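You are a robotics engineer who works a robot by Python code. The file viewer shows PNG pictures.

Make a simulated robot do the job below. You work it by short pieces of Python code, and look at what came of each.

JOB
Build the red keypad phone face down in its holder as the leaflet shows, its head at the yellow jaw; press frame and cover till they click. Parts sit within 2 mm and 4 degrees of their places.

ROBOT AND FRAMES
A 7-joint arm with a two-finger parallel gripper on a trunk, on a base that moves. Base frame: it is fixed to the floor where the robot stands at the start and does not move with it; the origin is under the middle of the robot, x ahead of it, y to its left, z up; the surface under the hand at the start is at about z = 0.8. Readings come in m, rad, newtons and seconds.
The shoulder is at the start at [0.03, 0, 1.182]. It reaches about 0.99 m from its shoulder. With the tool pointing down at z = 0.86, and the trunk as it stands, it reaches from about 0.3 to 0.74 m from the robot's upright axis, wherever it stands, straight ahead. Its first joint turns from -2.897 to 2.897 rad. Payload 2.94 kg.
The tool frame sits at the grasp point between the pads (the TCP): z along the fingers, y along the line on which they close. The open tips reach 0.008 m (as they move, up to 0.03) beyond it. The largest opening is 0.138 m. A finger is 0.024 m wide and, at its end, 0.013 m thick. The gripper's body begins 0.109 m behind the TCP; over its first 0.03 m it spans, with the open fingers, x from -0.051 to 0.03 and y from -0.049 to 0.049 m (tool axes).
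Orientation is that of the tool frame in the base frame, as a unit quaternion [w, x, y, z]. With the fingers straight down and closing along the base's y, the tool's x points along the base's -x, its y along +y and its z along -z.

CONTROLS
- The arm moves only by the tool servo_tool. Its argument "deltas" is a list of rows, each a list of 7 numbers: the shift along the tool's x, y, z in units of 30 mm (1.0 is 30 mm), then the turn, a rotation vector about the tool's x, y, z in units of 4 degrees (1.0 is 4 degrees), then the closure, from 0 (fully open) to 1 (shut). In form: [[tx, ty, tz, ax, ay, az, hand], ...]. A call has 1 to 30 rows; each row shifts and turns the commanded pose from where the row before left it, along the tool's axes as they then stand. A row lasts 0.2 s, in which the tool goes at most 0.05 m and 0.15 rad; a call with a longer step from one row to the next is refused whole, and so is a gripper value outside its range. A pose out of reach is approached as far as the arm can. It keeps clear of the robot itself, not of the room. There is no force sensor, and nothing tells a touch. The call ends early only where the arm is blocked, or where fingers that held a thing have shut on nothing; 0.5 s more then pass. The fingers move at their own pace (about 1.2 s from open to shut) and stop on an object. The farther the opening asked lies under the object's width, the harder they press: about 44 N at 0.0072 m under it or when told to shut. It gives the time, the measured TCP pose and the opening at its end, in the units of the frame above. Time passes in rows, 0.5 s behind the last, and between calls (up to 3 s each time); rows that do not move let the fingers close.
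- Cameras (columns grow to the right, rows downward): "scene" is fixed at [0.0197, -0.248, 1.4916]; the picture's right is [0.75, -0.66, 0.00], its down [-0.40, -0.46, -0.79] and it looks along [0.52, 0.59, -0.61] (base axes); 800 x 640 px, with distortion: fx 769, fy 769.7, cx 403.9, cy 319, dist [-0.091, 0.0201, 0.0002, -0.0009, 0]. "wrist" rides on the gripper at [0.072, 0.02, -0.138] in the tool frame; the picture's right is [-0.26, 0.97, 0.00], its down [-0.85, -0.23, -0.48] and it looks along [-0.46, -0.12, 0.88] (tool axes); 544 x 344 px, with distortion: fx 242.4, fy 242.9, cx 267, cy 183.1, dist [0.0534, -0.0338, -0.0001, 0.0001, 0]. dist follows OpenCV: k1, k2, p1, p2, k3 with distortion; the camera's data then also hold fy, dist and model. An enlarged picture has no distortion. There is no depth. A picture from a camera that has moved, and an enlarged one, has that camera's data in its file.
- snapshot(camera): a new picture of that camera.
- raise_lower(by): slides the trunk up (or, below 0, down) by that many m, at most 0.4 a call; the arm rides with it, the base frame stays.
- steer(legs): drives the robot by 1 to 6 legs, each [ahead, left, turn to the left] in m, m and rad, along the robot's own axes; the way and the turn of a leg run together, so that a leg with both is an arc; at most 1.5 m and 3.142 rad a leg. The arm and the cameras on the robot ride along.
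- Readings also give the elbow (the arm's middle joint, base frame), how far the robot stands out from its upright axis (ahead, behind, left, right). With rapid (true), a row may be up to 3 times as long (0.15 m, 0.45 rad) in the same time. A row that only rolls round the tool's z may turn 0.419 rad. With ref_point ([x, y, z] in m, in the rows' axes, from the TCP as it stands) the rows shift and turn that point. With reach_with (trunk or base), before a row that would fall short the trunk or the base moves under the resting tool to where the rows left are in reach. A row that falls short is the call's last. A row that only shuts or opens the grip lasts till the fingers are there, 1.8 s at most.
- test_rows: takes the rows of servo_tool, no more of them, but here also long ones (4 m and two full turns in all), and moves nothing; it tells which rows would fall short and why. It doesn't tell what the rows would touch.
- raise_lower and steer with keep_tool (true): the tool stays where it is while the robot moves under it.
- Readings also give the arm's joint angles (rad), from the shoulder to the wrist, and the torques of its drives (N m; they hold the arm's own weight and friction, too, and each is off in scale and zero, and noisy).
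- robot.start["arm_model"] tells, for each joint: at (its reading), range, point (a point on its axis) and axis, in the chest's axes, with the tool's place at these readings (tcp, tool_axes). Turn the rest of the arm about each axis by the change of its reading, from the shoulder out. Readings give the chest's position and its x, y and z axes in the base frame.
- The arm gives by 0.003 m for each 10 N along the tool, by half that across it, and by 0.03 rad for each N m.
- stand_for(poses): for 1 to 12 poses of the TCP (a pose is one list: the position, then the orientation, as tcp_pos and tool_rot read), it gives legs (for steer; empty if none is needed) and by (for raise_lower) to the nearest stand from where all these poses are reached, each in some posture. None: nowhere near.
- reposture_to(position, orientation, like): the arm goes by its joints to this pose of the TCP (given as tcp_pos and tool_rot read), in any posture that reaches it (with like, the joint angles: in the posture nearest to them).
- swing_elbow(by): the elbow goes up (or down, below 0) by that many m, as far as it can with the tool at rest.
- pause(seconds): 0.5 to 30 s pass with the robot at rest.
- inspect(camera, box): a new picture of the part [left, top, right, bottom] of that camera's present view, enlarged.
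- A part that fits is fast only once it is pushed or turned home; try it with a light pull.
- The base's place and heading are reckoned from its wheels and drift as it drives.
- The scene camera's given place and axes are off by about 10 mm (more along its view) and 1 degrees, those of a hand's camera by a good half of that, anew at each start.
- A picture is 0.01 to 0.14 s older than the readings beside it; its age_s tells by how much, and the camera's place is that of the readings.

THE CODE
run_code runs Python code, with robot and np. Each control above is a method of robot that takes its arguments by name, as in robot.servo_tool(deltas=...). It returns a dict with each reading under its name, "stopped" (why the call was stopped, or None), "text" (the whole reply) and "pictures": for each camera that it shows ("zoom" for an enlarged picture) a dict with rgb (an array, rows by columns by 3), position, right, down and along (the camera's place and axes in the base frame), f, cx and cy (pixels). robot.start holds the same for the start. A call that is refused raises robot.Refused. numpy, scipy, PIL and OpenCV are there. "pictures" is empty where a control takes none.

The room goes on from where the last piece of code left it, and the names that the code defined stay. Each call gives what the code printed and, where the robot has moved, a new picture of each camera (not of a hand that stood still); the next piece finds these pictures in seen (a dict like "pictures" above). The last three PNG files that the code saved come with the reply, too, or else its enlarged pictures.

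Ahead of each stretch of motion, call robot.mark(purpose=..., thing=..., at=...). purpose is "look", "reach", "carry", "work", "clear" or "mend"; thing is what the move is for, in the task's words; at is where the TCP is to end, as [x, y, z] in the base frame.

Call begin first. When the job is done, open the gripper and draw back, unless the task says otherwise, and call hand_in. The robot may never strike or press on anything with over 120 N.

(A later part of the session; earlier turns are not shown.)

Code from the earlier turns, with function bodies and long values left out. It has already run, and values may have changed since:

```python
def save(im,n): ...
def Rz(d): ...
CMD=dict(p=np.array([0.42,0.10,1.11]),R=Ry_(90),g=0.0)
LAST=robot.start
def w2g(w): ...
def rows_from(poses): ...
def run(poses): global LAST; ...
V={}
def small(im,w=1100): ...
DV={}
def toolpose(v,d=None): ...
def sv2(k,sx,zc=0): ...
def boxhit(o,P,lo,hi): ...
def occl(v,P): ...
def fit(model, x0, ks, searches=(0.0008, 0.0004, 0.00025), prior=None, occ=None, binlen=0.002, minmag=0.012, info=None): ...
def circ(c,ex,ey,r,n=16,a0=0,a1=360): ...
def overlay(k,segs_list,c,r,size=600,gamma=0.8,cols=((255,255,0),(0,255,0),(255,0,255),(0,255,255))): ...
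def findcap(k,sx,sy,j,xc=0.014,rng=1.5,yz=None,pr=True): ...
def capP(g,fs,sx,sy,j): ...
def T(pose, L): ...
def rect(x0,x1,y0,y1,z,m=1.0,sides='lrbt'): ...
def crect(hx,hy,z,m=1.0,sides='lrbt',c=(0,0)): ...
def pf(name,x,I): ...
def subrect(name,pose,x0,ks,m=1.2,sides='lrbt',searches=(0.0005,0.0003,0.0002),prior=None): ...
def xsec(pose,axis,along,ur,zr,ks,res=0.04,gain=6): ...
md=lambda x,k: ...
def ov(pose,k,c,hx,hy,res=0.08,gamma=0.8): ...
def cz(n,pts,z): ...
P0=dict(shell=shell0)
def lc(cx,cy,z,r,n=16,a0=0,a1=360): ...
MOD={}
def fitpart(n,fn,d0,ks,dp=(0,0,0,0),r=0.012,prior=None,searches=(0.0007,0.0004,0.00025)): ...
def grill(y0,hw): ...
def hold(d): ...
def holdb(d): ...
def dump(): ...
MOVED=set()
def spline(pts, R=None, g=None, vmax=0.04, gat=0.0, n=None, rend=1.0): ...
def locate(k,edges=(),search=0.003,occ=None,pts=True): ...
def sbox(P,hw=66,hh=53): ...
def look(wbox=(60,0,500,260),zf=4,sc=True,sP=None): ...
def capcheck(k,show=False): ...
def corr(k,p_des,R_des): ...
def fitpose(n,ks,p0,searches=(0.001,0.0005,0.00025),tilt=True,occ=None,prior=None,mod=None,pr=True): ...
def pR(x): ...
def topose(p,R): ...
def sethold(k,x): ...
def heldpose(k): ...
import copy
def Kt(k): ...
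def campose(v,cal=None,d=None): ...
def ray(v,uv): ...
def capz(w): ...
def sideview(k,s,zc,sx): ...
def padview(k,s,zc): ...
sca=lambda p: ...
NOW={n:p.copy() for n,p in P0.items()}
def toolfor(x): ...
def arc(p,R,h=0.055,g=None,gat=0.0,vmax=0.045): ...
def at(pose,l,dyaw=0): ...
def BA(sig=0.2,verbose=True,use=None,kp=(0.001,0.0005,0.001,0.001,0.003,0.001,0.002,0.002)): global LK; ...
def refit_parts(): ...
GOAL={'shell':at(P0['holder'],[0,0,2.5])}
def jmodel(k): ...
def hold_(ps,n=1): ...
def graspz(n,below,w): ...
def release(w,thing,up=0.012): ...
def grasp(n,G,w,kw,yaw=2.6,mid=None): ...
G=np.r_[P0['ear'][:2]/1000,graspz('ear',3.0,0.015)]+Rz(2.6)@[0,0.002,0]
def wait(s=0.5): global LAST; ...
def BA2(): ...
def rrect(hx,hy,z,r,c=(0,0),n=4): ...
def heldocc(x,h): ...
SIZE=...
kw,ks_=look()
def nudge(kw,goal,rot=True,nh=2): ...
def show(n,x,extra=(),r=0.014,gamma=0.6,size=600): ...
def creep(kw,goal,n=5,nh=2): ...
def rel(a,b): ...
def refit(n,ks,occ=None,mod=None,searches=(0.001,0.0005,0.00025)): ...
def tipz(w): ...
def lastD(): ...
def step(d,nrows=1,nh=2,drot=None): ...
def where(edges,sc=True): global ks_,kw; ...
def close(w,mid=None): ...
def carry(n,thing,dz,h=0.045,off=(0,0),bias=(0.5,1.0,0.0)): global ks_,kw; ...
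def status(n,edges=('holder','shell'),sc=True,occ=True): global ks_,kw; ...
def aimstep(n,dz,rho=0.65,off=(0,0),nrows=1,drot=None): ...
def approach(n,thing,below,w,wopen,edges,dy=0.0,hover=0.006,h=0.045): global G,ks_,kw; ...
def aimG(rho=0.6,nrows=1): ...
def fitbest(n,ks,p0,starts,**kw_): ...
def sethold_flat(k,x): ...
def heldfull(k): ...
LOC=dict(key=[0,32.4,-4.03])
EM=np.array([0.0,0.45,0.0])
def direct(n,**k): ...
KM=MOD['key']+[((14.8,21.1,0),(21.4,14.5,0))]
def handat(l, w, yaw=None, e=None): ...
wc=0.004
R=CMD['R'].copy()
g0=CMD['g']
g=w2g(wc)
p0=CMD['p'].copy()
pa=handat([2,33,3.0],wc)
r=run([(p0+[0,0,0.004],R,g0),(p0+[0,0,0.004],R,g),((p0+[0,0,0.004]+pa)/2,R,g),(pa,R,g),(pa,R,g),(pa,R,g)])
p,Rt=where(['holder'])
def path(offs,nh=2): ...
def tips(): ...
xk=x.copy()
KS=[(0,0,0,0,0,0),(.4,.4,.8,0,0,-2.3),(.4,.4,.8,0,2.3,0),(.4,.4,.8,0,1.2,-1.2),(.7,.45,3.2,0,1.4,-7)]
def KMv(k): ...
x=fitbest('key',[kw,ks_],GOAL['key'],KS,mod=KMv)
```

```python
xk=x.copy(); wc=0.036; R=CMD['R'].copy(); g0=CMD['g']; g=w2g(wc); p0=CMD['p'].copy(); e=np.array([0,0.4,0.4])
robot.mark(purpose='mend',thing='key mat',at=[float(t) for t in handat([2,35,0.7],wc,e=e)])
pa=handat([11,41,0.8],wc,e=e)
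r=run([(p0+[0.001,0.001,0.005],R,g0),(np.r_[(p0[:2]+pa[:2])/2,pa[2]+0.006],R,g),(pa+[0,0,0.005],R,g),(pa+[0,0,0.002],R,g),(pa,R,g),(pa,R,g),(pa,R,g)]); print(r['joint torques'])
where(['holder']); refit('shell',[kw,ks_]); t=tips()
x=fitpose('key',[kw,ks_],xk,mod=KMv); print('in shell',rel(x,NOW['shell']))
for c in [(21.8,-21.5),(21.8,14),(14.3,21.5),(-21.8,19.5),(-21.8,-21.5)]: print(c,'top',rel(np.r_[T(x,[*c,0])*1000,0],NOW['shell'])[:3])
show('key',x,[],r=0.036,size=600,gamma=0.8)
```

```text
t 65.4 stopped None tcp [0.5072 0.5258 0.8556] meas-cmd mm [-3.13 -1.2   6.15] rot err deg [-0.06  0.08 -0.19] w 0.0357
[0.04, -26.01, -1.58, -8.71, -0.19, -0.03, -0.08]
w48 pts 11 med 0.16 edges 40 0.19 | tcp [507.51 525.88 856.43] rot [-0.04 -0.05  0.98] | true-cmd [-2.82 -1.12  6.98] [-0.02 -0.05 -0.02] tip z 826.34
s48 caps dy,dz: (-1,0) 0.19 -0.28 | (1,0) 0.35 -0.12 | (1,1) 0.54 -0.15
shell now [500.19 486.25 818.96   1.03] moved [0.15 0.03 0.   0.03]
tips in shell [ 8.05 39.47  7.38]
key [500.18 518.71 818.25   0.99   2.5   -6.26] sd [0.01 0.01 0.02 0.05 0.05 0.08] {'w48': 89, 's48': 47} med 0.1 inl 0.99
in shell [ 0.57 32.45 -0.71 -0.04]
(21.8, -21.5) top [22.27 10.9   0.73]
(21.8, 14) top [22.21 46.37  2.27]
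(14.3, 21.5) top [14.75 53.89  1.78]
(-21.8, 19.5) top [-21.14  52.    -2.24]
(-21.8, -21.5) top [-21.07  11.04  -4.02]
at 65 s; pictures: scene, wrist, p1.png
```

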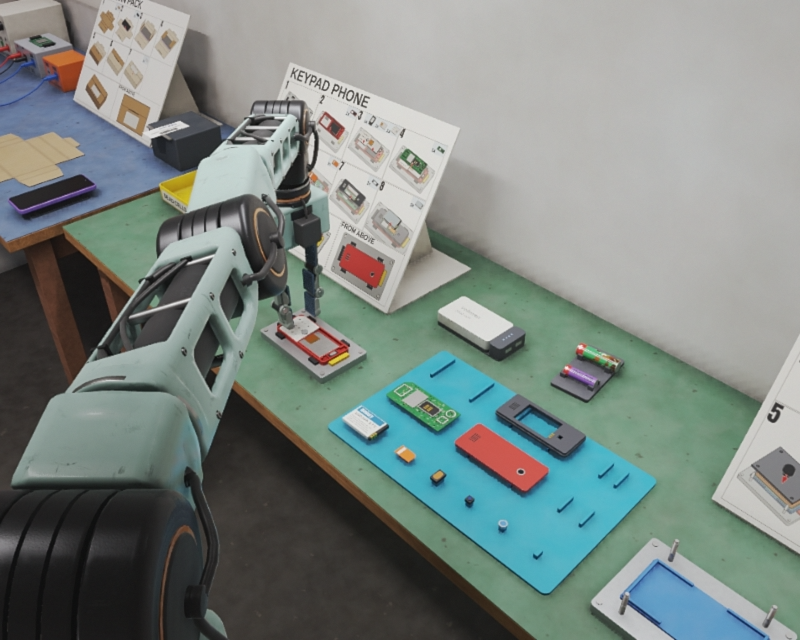

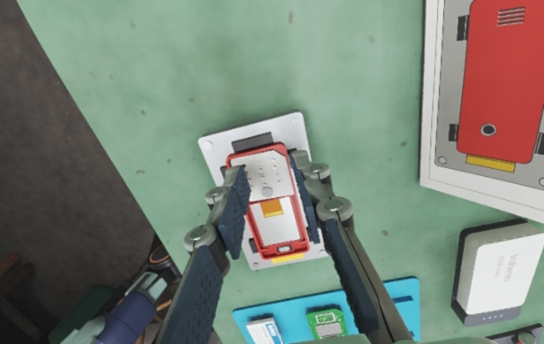

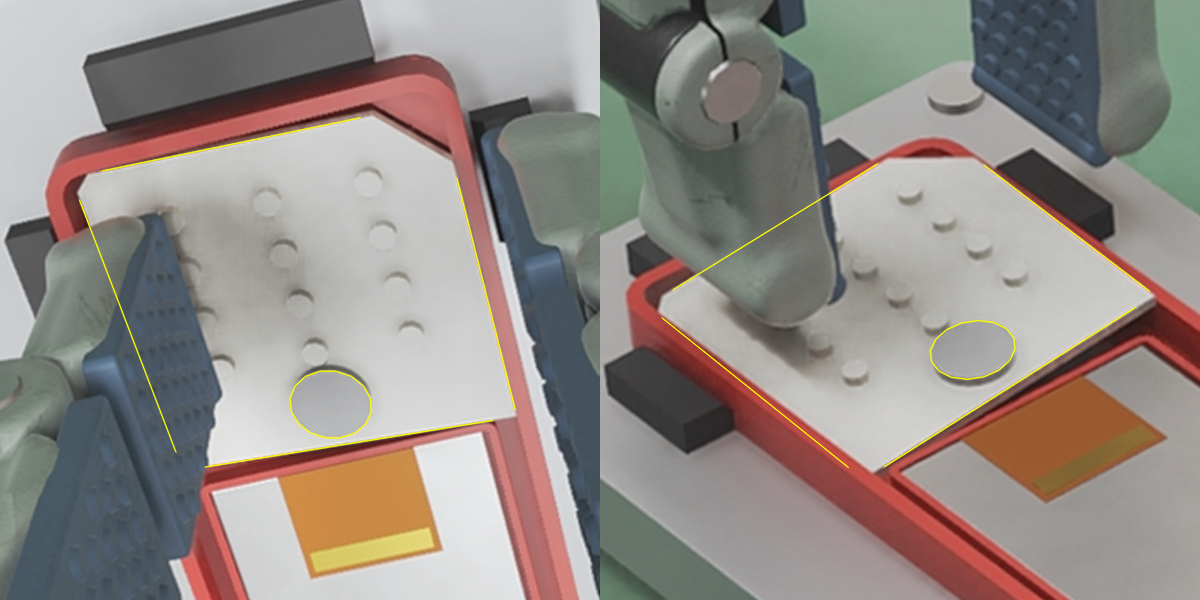

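```python
print(LAST['text'])
pt,Rt=toolpose(V[kw]); cmd_old=copy.deepcopy(CMD); CMD.update(p=pt.copy(),R=Rt.copy())
wc=0.062; pa=handat([-2,41,0.8],wc,e=np.zeros(3)); print(pa)
print(robot.test_rows(deltas=rows_from([(pa+[0,0,0.006],Rt,w2g(wc)),(pa,Rt,w2g(wc))]))['text'])
print(robot.test_rows(deltas=rows_from([(np.array([0.4995,0.5292,0.87]),Rt,w2g(wc))]))['text'])
print(robot.stand_for(poses=[[0.4995,0.5292,0.90,0,0.7,0.714,0],[0.45,0.07,0.84,0,0.7,0.714,0],[0.61,0.15,0.9,0,0.7,0.714,0]])['text'])
save(small(V[ks_]['rgb'],100),'p1.png')
```

```text
time: 65.4
tcp_pos: [0.5072, 0.5258, 0.8556]
tool_rot: [0.0, 0.702, 0.712, -0.001]
gripper_width: 0.0357
joint angles: [-0.862, 1.566, -0.312, 0.18, 0.316, 1.405, 2.36]
joint torques: [0.04, -26.01, -1.58, -8.71, -0.19, -0.03, -0.08]
elbow: [0.273, 0.2673, 1.1517]
out of reach, approached as far as the arm can: row 3 (row 3: the arm is stretched; short by 0.004 m and 0.0 rad)
joints allow a turn about the tool's z of: [0.698, -5.236]
trunk travel left (down, up): [-0.402, 0.051]
robot x, y, heading: [0.002, 0.0011, -0.001]
stands out: [0.557, 0.283, 0.624, 0.283]
chest position: [0.0003, 0.0002, 1.1836]
chest axes: [[1.0, 0.0, 0.0003], [0.0, 1.0, 0.0002], [-0.0003, -0.0002, 1.0]]
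[0.4975 0.5272 0.849 ]
every row is in reach
every row is in reach
legs: [[0.075, 0.15, 0.0]]
by: 0.0
at 65 s; pictures: scene, wrist, p1.png
```

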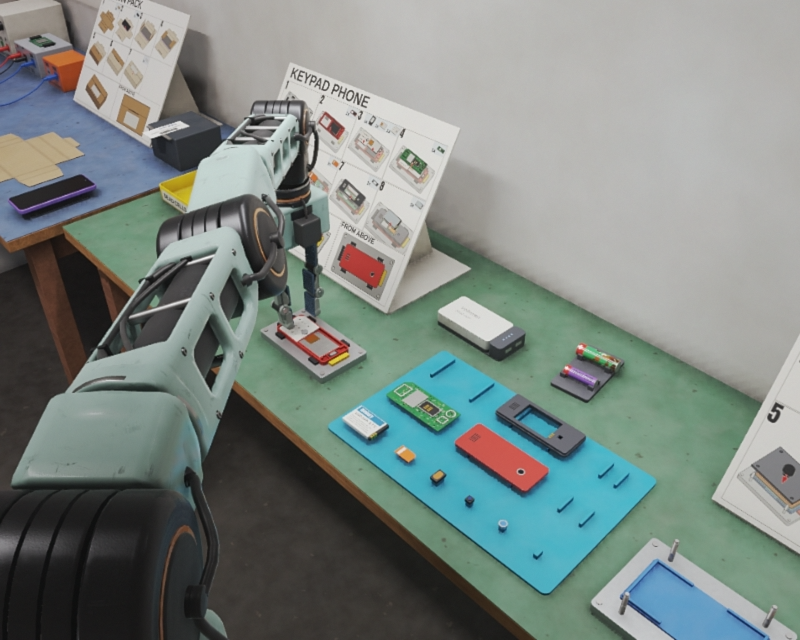

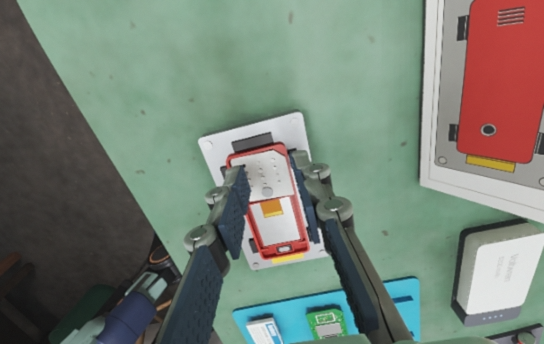

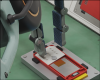

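```python
CMD['R']=cmd_old['R'].copy(); CMD['p']=pt-EM/1000; R=CMD['R'].copy(); g=w2g(wc); p0=CMD['p'].copy(); pa=handat([-2,40.5,3.6],wc,e=EM)
r=run([((p0+pa)/2,R,g),(pa,R,g),(pa,R,g),(pa,R,g)]); print(r['text'])
kw,ks_=look(); locate(kw,['holder'],search=0.005); refit('shell',[kw,ks_]); t=tips()
show('key',x,[],r=0.04,size=500,gamma=0.8)
```

```text
t 66.3 stopped None tcp [0.4977 0.5256 0.8505] meas-cmd mm [ 0.23 -0.66 -1.3 ] rot err deg [-0.06  0.08 -0.19] w 0.0619
time: 66.3
tcp_pos: [0.4977, 0.5256, 0.8505]
tool_rot: [0.0, 0.702, 0.712, -0.001]
gripper_width: 0.0619
joint angles: [-0.902, 1.438, -0.264, 0.456, 0.272, 1.264, 2.335]
joint torques: [-0.32, -26.1, -1.94, -8.69, -0.14, 0.05, -0.1]
elbow: [0.2625, 0.278, 1.1964]
joints allow a turn about the tool's z of: [0.698, -5.411]
trunk travel left (down, up): [-0.402, 0.051]
robot x, y, heading: [0.002, 0.0011, -0.001]
stands out: [0.552, 0.283, 0.623, 0.283]
chest position: [-0.0001, -0.0009, 1.1813]
chest axes: [[1.0, 0.0, 0.0], [0.0, 1.0, 0.0], [0.0, 0.0, 1.0]]
w49 pts 10 med 0.18 edges 55 0.15 | tcp [498.18 525.43 850.51] rot [-0.06 -0.03  0.98] | true-cmd [ 0.72 -0.83 -1.29] [-0.04 -0.03 -0.02] tip z 821.26
shell now [500.16 486.24 818.96   1.06] moved [-0.04 -0.01  0.    0.03]
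tips in shell [-1.23 39.19  2.3 ]
at 66 s; pictures: scene, wrist, p1.png
```

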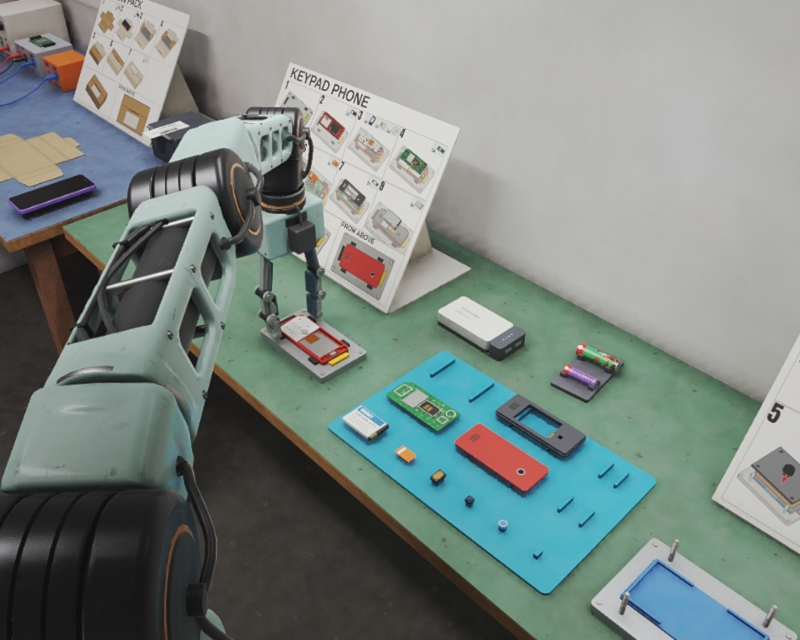

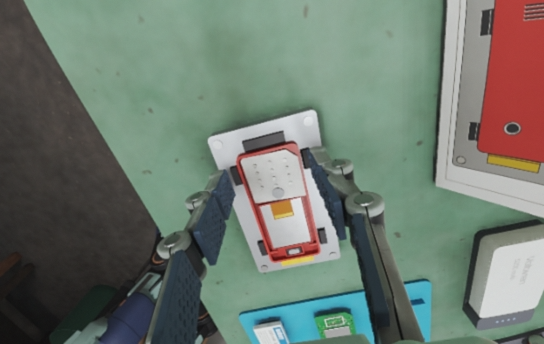

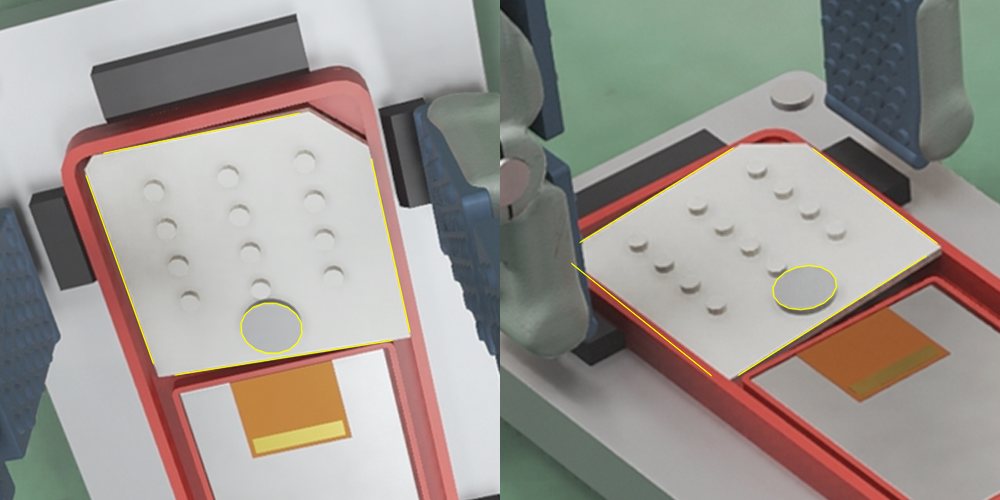

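```python
step([0,0.3,-1.7],1,nh=3); where(['holder']); t=tips()
if 0.2<t[2]<1.15:
    dx=-(t[0]+V[kw]['w']*500-22.2+2.4); d=Rz(NOW['shell'][3])@np.array([dx,dx*0.72,(0.7-t[2])*0.5]); print(d)
    path([d],3)
    where(['holder']); refit('shell',[kw,ks_]); tips(); GOAL['key']=at(NOW['shell'],[0,32,-4.03])
    x=fitbest('key',[kw,ks_],GOAL['key'],KS,mod=KMv); print('in shell',rel(x,NOW['shell']))
show('key',x,[],r=0.036,size=700,gamma=0.8)
```

```text
step [ 0.   0.3 -1.7] [0. 0. 0.]
t 67.2 stopped None tcp [0.4982 0.5268 0.8497] meas-cmd mm [ 0.73  0.24 -0.4 ] rot err deg [-0.06  0.08 -0.19] w 0.0619
tau [-0.26, -26.72, -1.75, -8.39, -0.15, -0.04, -0.1]
w50 pts 10 med 0.22 edges 54 0.13 | tcp [498.25 525.58 849.54] rot [-0.07 -0.04  0.99] | true-cmd [ 0.78 -0.97 -0.55] [-0.05 -0.04 -0.01] tip z 820.3
s50 caps dy,dz: (-1,0) -0.05 -0.09 | (-1,1) -0.07 -0.06 | (1,0) 0.01 0.01 | (1,1) 0.12 -0.07
tips in shell [-1.16 39.33  1.34]
at 67 s; pictures: scene, wrist, p1.png
```

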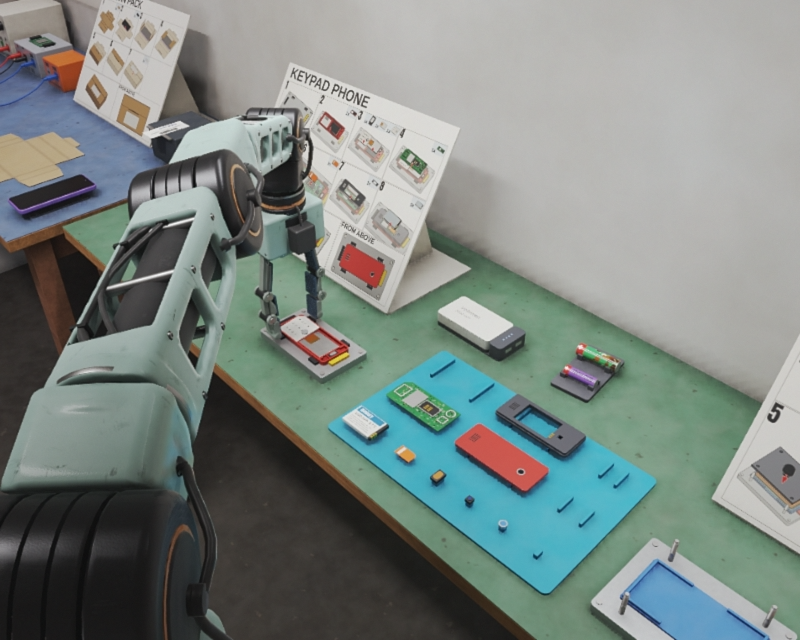

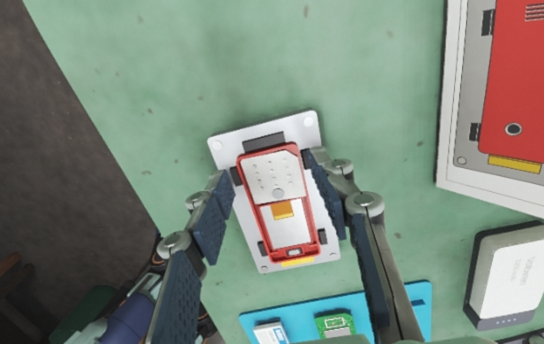

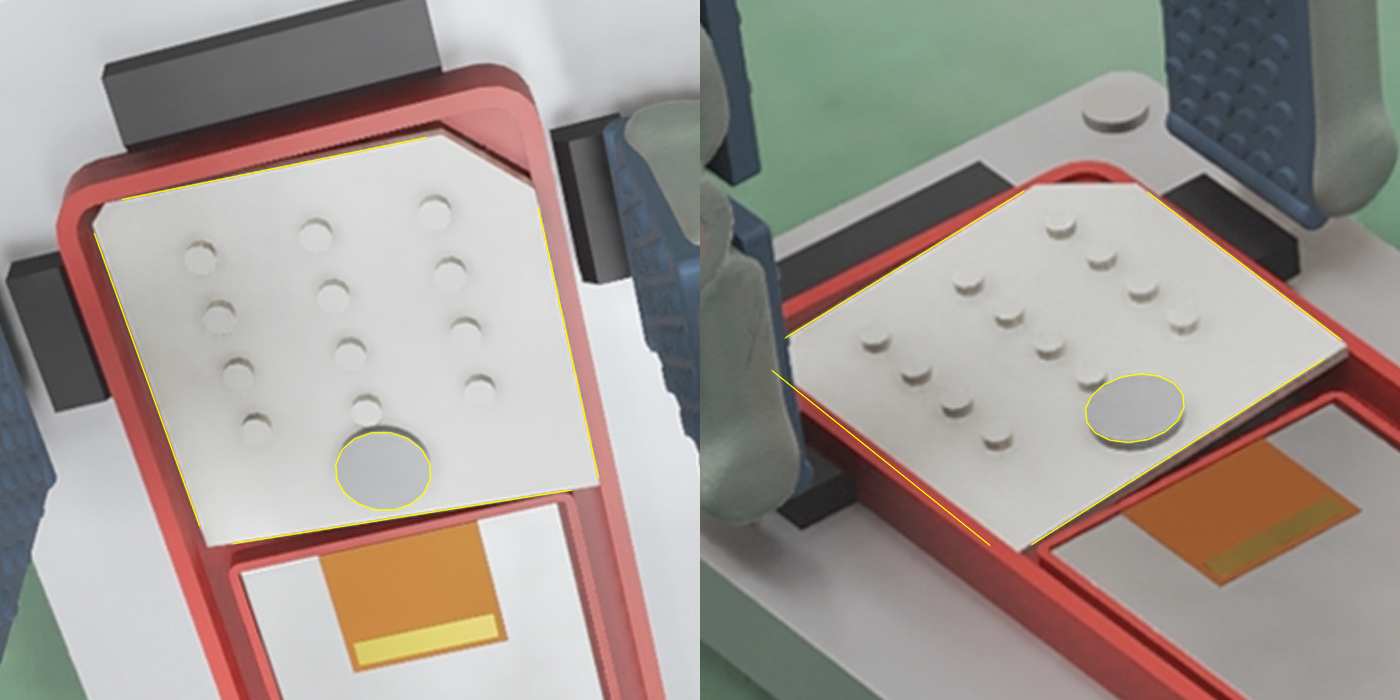

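```python
dx=-(t[0]-0.3+V[kw]['w']*500-22.2+2.4); d=Rz(NOW['shell'][3])@np.array([dx,dx*0.76,-1.0]); print(d)
path([(d[0]*0.08,d[1]*0.08,-1.0),d],3)
where(['holder']); refit('shell',[kw,ks_]); tips(); GOAL['key']=at(NOW['shell'],[0,32,-4.03])
x=fitbest('key',[kw,ks_],GOAL['key'],KS,mod=KMv); print('in shell',rel(x,NOW['shell']))
show('key',x,[],r=0.036,size=700,gamma=0.8)
```

```text
[-9.5523 -7.5422 -1.    ]
t 68.3 stopped None tcp [0.4879 0.5186 0.8477] meas-cmd mm [-0.01 -0.42 -1.4 ] rot err deg [-0.14 -0.   -0.03] w 0.0619
tau [0.02, -25.48, -2.26, -8.58, -0.18, 0.05, -0.06]
w51 pts 10 med 0.2 edges 55 0.11 | tcp [487.51 518.43 848.08] rot [-0.09 -0.05  1.01] | true-cmd [-0.41 -0.58 -1.01] [-0.07 -0.05  0.01] tip z 818.84
s51 caps dy,dz: (-1,0) -0.13 -0.10 | (-1,1) -0.09 -0.01 | (1,0) 0.07 -0.05 | (1,1) 0.08 0.02
shell now [500.2  486.29 818.96   1.06] moved [0.04 0.05 0.   0.  ]
tips in shell [-12.07  32.33  -0.13]
[499.56 517.9  815.03   1.47   0.07   0.05] {'w51': 93, 's51': 50} 0.07 142
[499.64 518.12 815.55   1.49   0.39  -0.11] {'w51': 93, 's51': 46} 0.09 120
[499.59 518.14 815.14   1.5    1.54  -0.15] {'w51': 90, 's51': 50} 0.21 121
[499.64 518.12 815.55   1.49   0.39  -0.12] {'w51': 93, 's51': 46} 0.1 121
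[500.32 518.95 818.3    0.95   0.52  -6.65] {'w51': 76, 's51': 12} 0.49 52
in shell [-0.05 31.61 -3.93  0.4 ]
at 68 s; pictures: scene, wrist, p1.png
```

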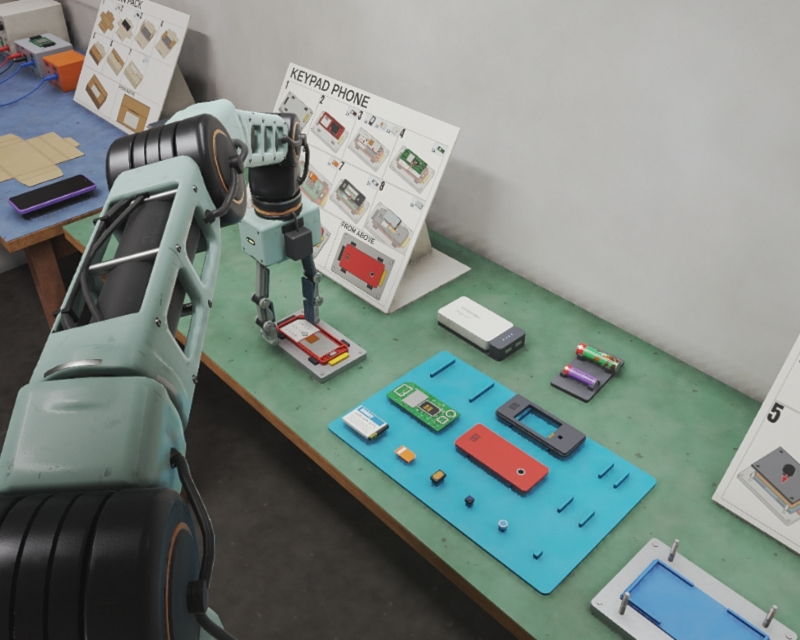

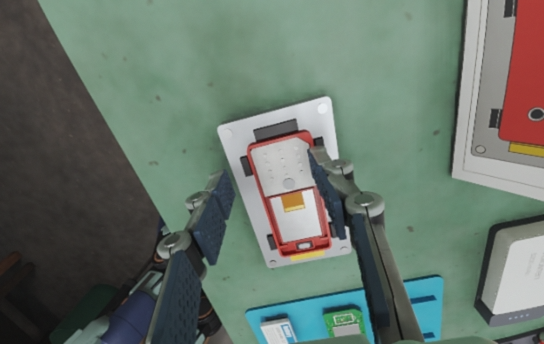

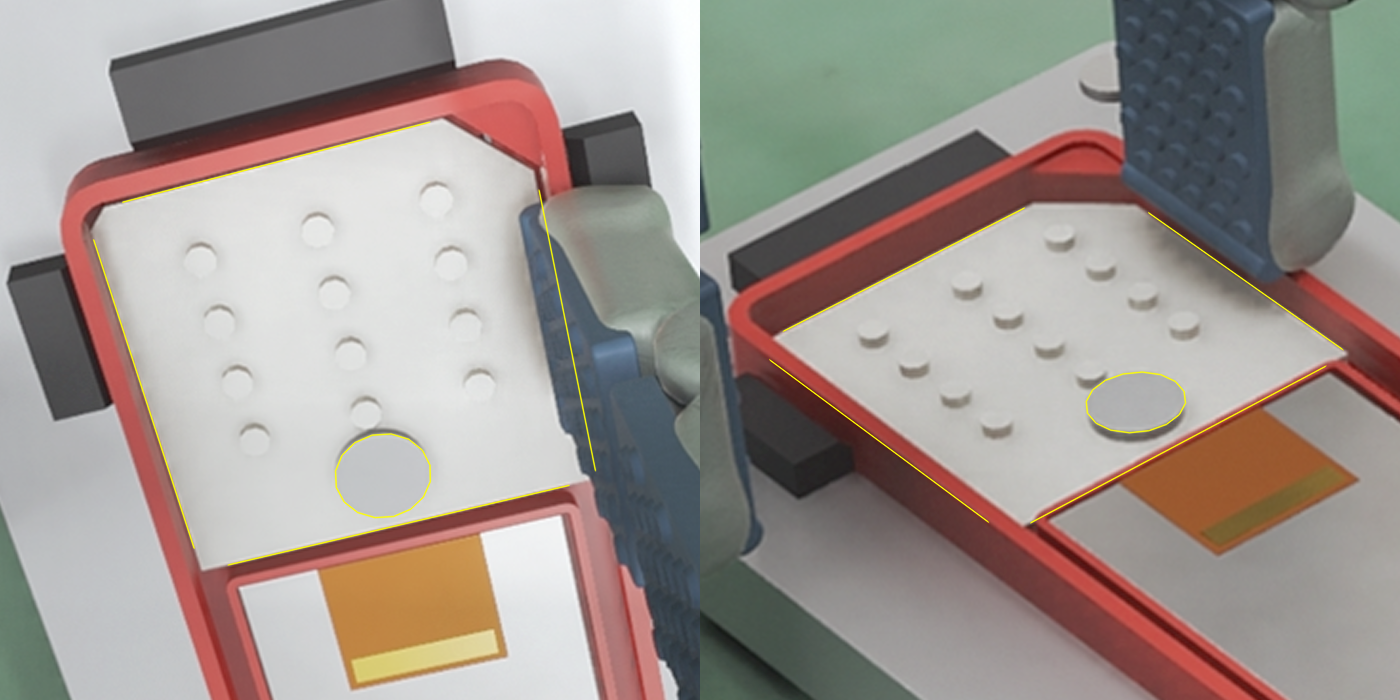

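```python
NOW['key']=x[:4].copy()
def tipz(w): return (capz(w)+37.6)/1000
allseg=[]; subrect('stop',P0['shell'],[-22,-15,-45.5,-43.1,-1.0],['s0','w1','w2','w3'],m=0.6,sides='bt')
EM=np.array([0.1,-0.1,-0.5]); dump()
approach('board','circuit board',3.1,0.044,0.054,['board','batt'],hover=0.002,h=0.04)
```

```text
stop [-22.   -15.   -45.75 -43.58  -1.22] sd [5.   5.   0.03 0.03 0.05] {'s0': 5, 'w1': 6, 'w2': 6, 'w3': 6} med 0.23 inl 0.91
t 70.8 stopped None tcp [0.5266 0.2797 0.8392] meas-cmd mm [-0.46  0.28 -2.35] rot err deg [-0.16 -0.07 -0.12] w 0.0537
w52 pts 14 med 0.13 edges 179 0.06 | tcp [527.39 280.35 840.01] rot [-0.04 -0.32  2.53] | true-cmd [ 0.33  0.92 -1.54] [-0.03 -0.23 -0.02] tip z 810.32
w52 caps dy,dz: (-1,0) -0.16 0.02 | (-1,1) -0.16 -0.03 | (1,0) 0.16 -0.03 | (1,1) 0.16 -0.00
s52 caps dy,dz: (-1,0) -0.12 0.08 | (-1,1) -0.08 0.07 | (1,0) 0.30 -0.02 | (1,1) 0.25 0.05
off grasp [0.23 1.02 0.96]
at 71 s; pictures: scene, wrist, p1.png
```

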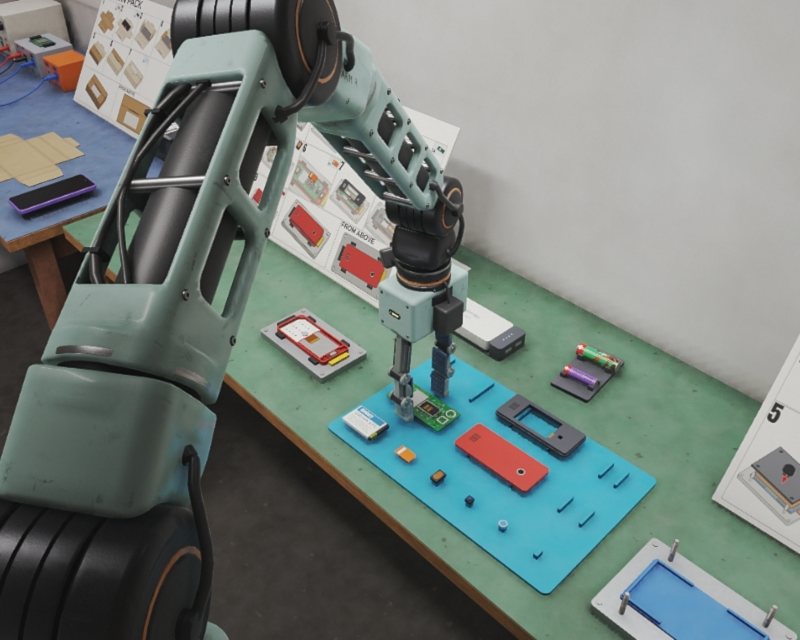

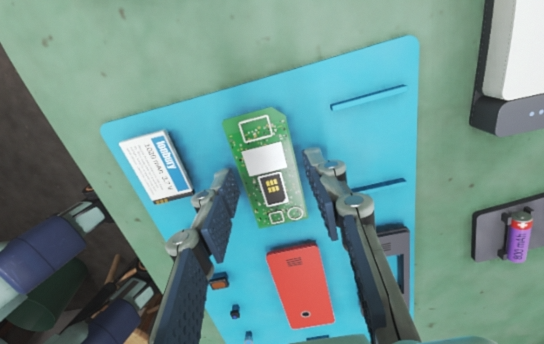

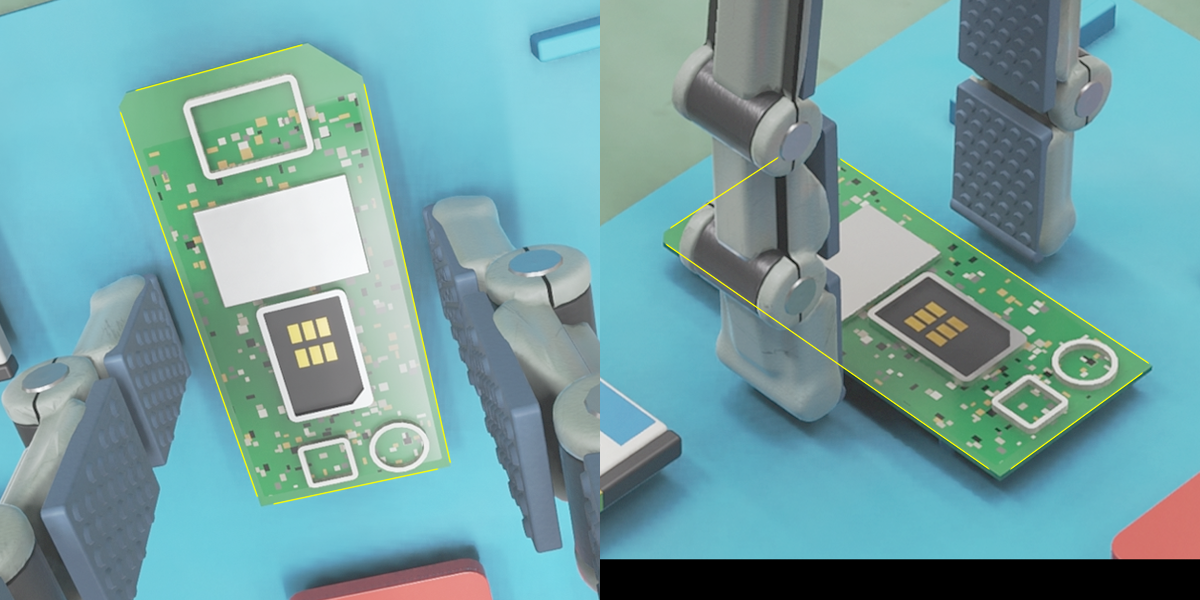

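```python
EM=np.array([0.2,0.0,-0.9]); G[1]+=0.001
SOCK=rect(-9.41,9.41,30.57,43.38,1.66,1.2)+rect(-10.57,10.58,29.39,44.54,1.67,2)+rect(-7.9,7.9,-25.88,-0.09,1.65,3.5)+rect(-9.26,9.27,-27.27,1.29,1.66,2.5)+rect(-8.6,0.61,-44.1,-34.88,1.68,1.2)+rect(-9.78,1.79,-45.25,-33.7,1.67,2)+lc(11.98,-39.47,1.7,5.31)+lc(11.98,-39.47,1.7,6.48)
BOUT=MOD['board']; MOD['board']=BOUT+SOCK
aimG()
p,R=where(['board','batt']); d=(p-G)*1000; print('off grasp',d.round(2))
if abs(d[0])<0.9 and -0.7<d[2]<0.4:
    close(0.0414,0.047); MOVED.add('board'); where(['batt','cover'])
    x=fitbest('board',[kw,ks_],NOW['board']+[(toolpose(V[kw])[0][0]-G[0])*1000,0,0,0],[(0,0,0,0,0,0),(0,0,.5,0,0,1.4),(0,0,.5,0,0,-1.4)]); sethold_flat(kw,x); show('board',x,r=0.055,gamma=1)
```

```text
step [-0.18  0.35 -1.22] [0. 0. 0.]
t 71.7 stopped None tcp [0.5265 0.2798 0.8388] meas-cmd mm [-0.38  0.03 -1.53] rot err deg [-0.07 -0.31 -0.12] w 0.0537
tau [-0.25, -22.28, -2.53, -6.22, -0.17, -0.05, -0.11]
w53 pts 14 med 0.13 edges 359 0.07 | tcp [527.35 280.4  839.59] rot [-0.06 -0.35  2.52] | true-cmd [ 0.47  0.63 -0.74] [-0.05 -0.25 -0.03] tip z 809.9
s53 caps dy,dz: (-1,0) -0.22 -0.02 | (-1,1) -0.20 -0.02 | (1,0) 0.16 -0.10 | (1,1) 0.09 -0.03
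off grasp [0.19 0.07 0.54]
at 72 s; pictures: scene, wrist, 1167_zoom.png, 1168_zoom.png, 1169_zoom.png
```

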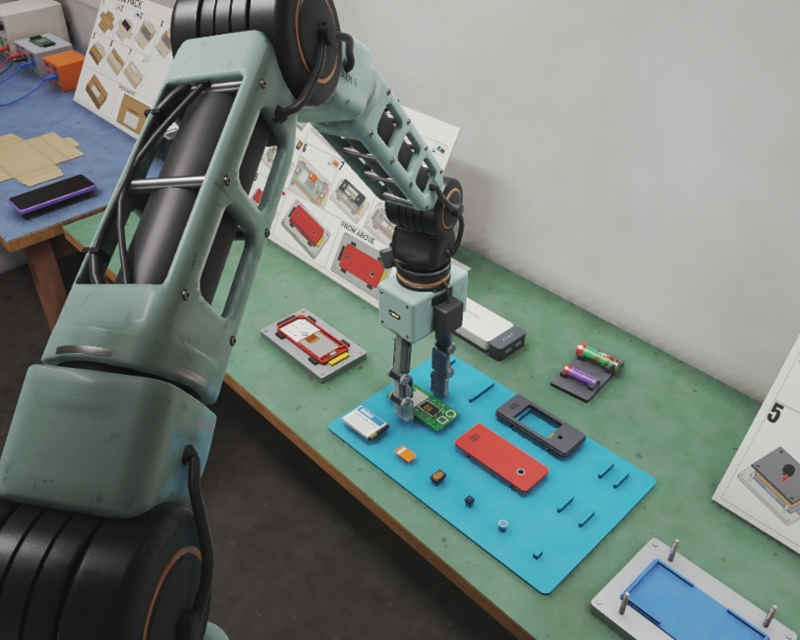

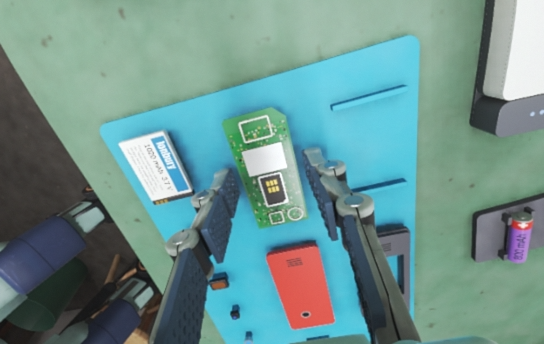

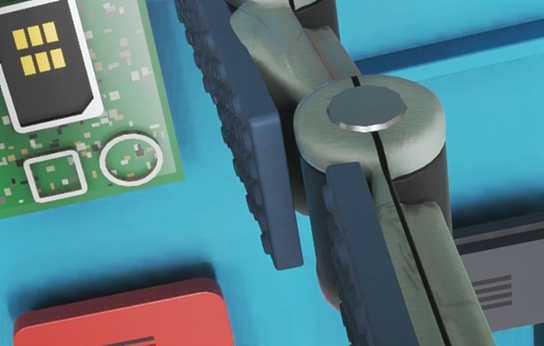

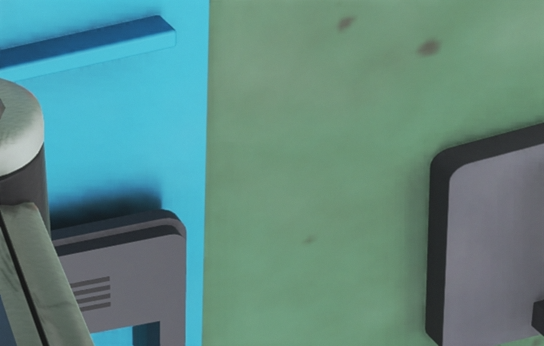

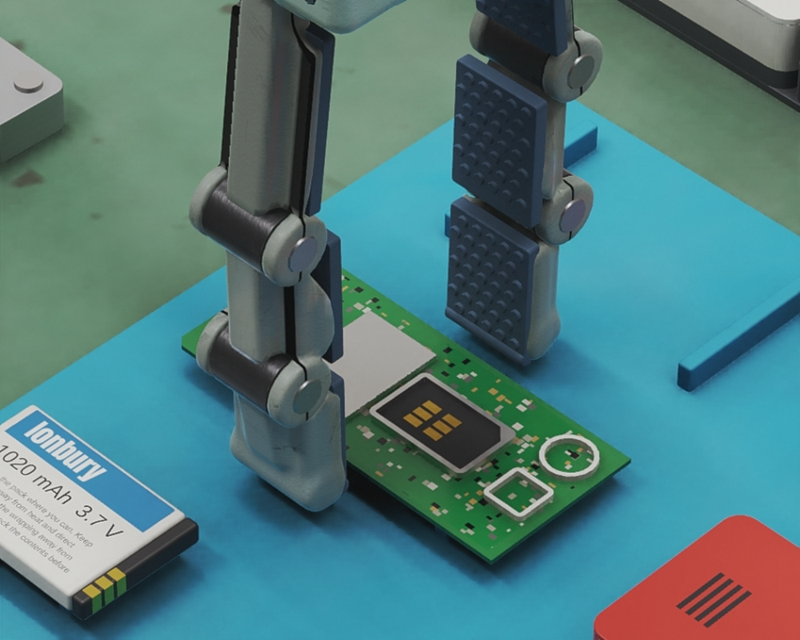

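```python
close(0.0414,0.047); MOVED.add('board'); where(['batt','cover']); capcheck(kw)
x=fitbest('board',[kw,ks_],NOW['board']+[(toolpose(V[kw])[0][0]-G[0])*1000,0,0,0],[(0,0,0,0,0,0),(0,0,.5,0,0,1.4),(0,0,.5,0,0,-1.4)]); sethold_flat(kw,x); show('board',x,r=0.055,gamma=1)
```

```text
t 72.7 stopped None tcp [0.5265 0.2798 0.8388] meas-cmd mm [-0.38  0.03 -1.53] rot err deg [-0.07 -0.31 -0.12] w 0.044
w54 pts 11 med 0.15 edges 56 0.05 | tcp [527.34 280.36 839.61] rot [-0.05 -0.35  2.52] | true-cmd [ 0.46  0.59 -0.72] [-0.05 -0.25 -0.03] tip z 809.6
s54 caps dy,dz: (-1,0) 0.10 -0.04 | (-1,1) 0.12 -0.03 | (1,0) -0.22 -0.09 | (1,1) -0.26 -0.08
w54 caps dy,dz: (-1,0) 0.16 0.01 | (-1,1) 0.16 0.01 | (1,0) -0.20 -0.02 | (1,1) -0.19 0.02
[527.55 279.36 812.29   2.52   0.05  -0.21] {'w54': 353, 's54': 259} 0.1 609
[527.55 279.36 812.29   2.52   0.05  -0.21] {'w54': 353, 's54': 259} 0.1 609
[527.55 279.36 812.29   2.52   0.05  -0.21] {'w54': 353, 's54': 259} 0.1 609
in hand: offset (x,y,z like base) mm [  0.    -0.97 -27.32] top above tips 2.68 rot [0.11 0.14 0.  ]
at 73 s; pictures: scene, wrist, p1.png
```

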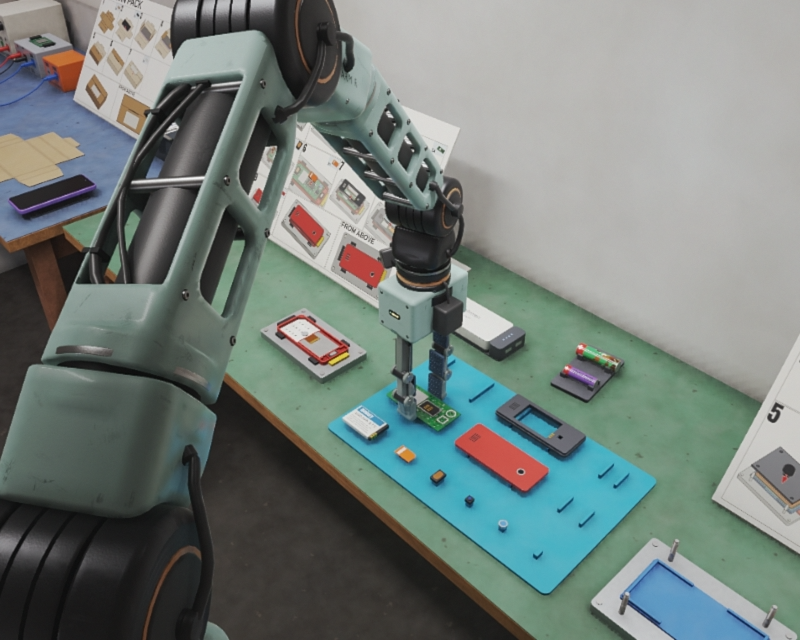

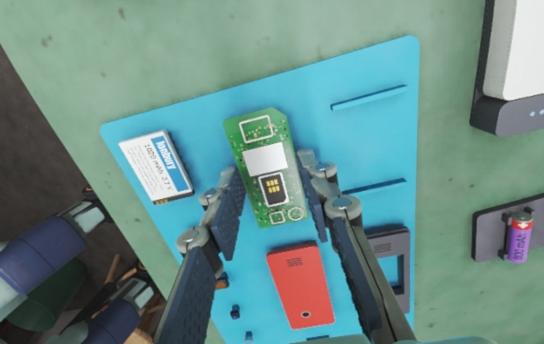

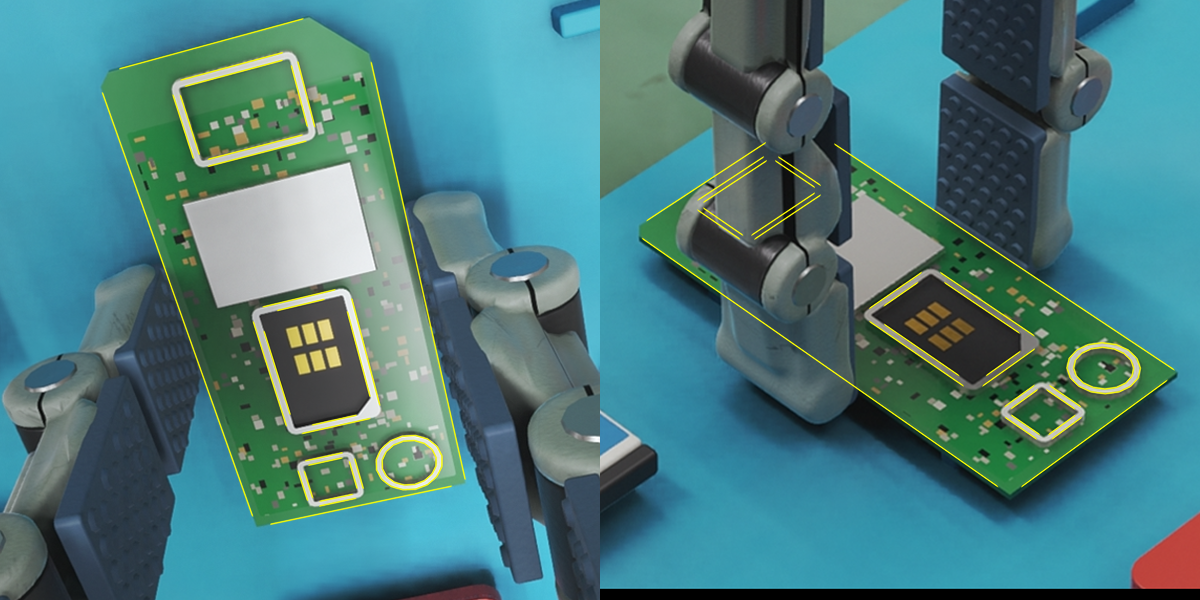

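```python
LOC['board']=[0,5.65,-1.28]
def arrive(n,base='shell',edges=('holder','shell'),r=None):
    global x,d
    xh=heldpose(kw); oc=heldocc(xh,np.array(SIZE[n])+.7)
    for b in edges[1:]: refit(b,[kw,ks_],occ=oc)
    locate(kw,list(edges),occ=oc); GOAL[n]=at(NOW[base],LOC[n])
    x,d=direct(n); print('pred',heldfull(kw).round(2)); sethold_flat(kw,x); tips()
    show(n,x,[T(NOW[base],MOD[base])],r=r or max(0.018,SIZE[n][1]/850),size=700,gamma=0.8)
MOD['shell']=MOD['shell'][:8]
GOAL['board']=at(NOW['shell'],LOC['board'])
carry('board','circuit board',7.0,bias=EM,h=0.04)
arrive('board')
```

```text
t 75.0 stopped None tcp [0.5001 0.4935 0.8509] meas-cmd mm [ 0.23  0.59 -2.  ] rot err deg [-0.16 -0.   -0.01] w 0.044
tau [0.17, -26.35, -2.24, -7.9, -0.12, -0.09, -0.15]
w55 pts 12 med 0.12 edges 75 0.07 | tcp [499.63 493.04 852.19] rot [-0.29  0.08  1.02] | true-cmd [-0.24  0.13 -0.71] [-0.29  0.08 -0.04] tip z 822.19
s55 caps dy,dz: (-1,0) 0.32 -0.08 | (-1,1) 0.30 -0.11 | (1,0) -0.00 0.03 | (1,1) 0.01 0.02
shell now [500.17 486.25 818.96   1.11] moved [-0.03 -0.04  0.    0.04]
w55 pts 12 med 0.15 edges 152 0.08 | tcp [499.65 493.06 852.2 ] rot [-0.31  0.1   1.02] | true-cmd [-0.22  0.15 -0.7 ] [-0.31  0.09 -0.04] tip z 822.2
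board [499.66 491.92 824.88   1.03  -0.15   0.24] sd [0.   0.01 0.01 0.01 0.02 0.03] {'w55': 352, 's55': 269} med 0.17 inl 0.99
>>> direct off goal [-0.4   0.03  7.2  -0.07]
pred [499.63 491.94 824.89   1.02  -0.2    0.24]
in hand: offset (x,y,z like base) mm [  0.03  -1.   -27.33] top above tips 2.67 rot [0.15 0.14 0.01]
tips in shell [-0.44  6.66  3.24]
at 75 s; pictures: scene, wrist, p1.png
```

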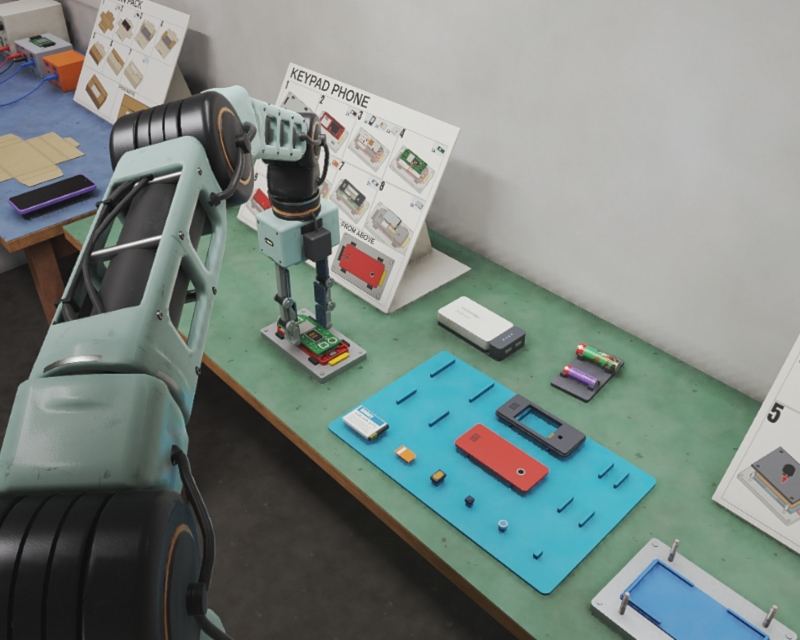

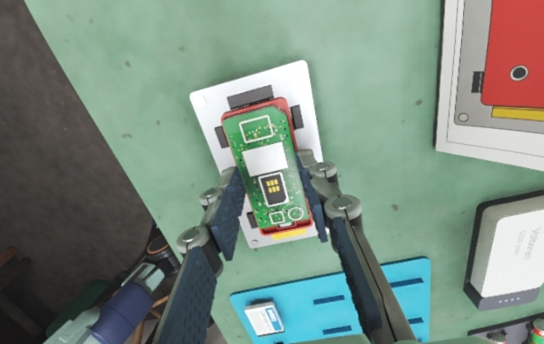

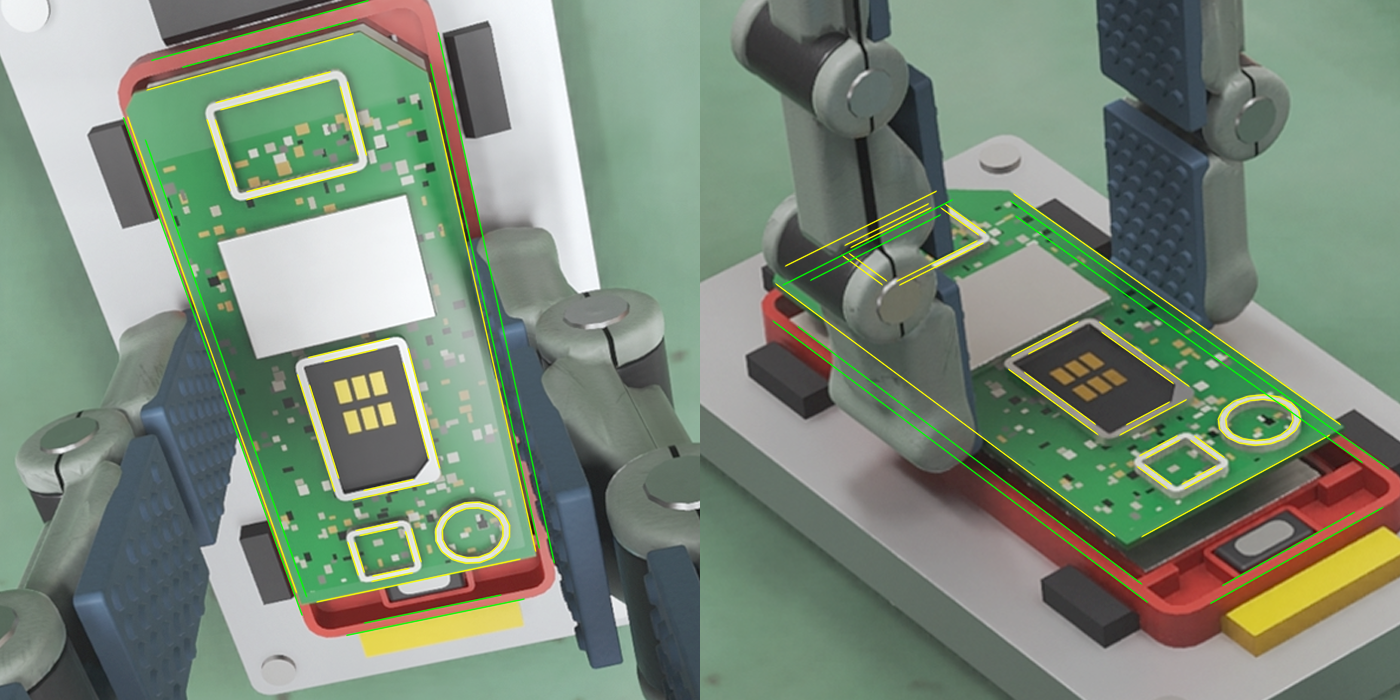

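```python
def align(n,dz,tol=(0.22,0.3),zr=(0.1,1.2),tries=3,base='shell',edges=('holder','shell'),off=(0,0),first=True,zref=0.0):
    global x,d
    for i in range(tries):
        if first or i: aimstep(n,dz,off=off)
        kw0=status(n,edges=edges[:1])
        oc=heldocc(heldpose(kw),np.array(SIZE[n])+.7)
        for b in edges[1:]: refit(b,[kw,ks_],occ=oc)
        GOAL[n]=at(NOW[base],LOC[n]); x,d=direct(n); t=tips()
        ok=abs(d[0]-off[0])<tol[0] and abs(d[1]-off[1])<tol[1] and zr[0]<t[2]-zref<zr[1]
        if ok: break
    print('ALIGNED' if ok else 'not yet'); show(n,x,[T(NOW[base],MOD[base])],r=max(0.018,SIZE[n][1]/850),size=500,gamma=0.8); return ok
align('board',4.5,tries=2,tol=(0.22,0.4))
```

```text
step [ 0.25  0.03 -2.63] [0. 0. 0.]
t 75.9 stopped None tcp [0.4992 0.4939 0.8491] meas-cmd mm [-0.93  0.95 -1.18] rot err deg [-0.16 -0.   -0.01] w 0.044
tau [-0.24, -26.02, -2.39, -8.01, -0.16, -0.03, -0.11]
w56 pts 12 med 0.14 edges 75 0.09 | tcp [499.77 492.9  849.52] rot [-0.23  0.08  1.03] | true-cmd [-0.35 -0.05 -0.75] [-0.24  0.08 -0.04] tip z 819.52
s56 caps dy,dz: (-1,0) 0.24 -0.11 | (-1,1) 0.24 -0.09 | (1,0) -0.13 0.01 | (1,1) -0.08 -0.03
>>> off goal [-0.27 -0.11  4.51 -0.07] tilt [-0.23  0.08]
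shell now [500.17 486.26 818.96   1.12] moved [0.   0.01 0.   0.01]
board [499.76 491.8  822.2    1.03  -0.14   0.32] sd [0.   0.01 0.01 0.01 0.02 0.03] {'w56': 353, 's56': 268} med 0.1 inl 0.95
>>> direct off goal [-0.3  -0.1   4.52 -0.09]
tips in shell [-0.31  6.52  0.56]
step [0.08 0.1  0.04] [0. 0. 0.]
t 76.8 stopped None tcp [0.4992 0.4939 0.8491] meas-cmd mm [-1.01  0.85 -1.21] rot err deg [-0.16 -0.   -0.01] w 0.044
tau [-0.27, -25.79, -2.34, -8.2, -0.16, -0.02, -0.1]
w57 pts 12 med 0.17 edges 75 0.09 | tcp [499.77 492.86 849.56] rot [-0.24  0.08  1.02] | true-cmd [-0.44 -0.18 -0.76] [-0.25  0.08 -0.04] tip z 819.55
s57 caps dy,dz: (-1,0) 0.25 -0.09 | (-1,1) 0.26 -0.07 | (1,0) -0.13 0.03 | (1,1) -0.16 0.05
>>> off goal [-0.28 -0.16  4.55 -0.08] tilt [-0.24  0.08]
shell now [500.17 486.26 818.96   1.11] moved [ 0. -0.  0. -0.]
board [499.75 491.76 822.23   1.03  -0.15   0.31] sd [0.   0.01 0.01 0.01 0.02 0.03] {'w57': 353, 's57': 268} med 0.1 inl 0.95
>>> direct off goal [-0.31 -0.14  4.54 -0.09]
tips in shell [-0.32  6.49  0.59]
not yet
at 77 s; pictures: scene, wrist, p1.png
```

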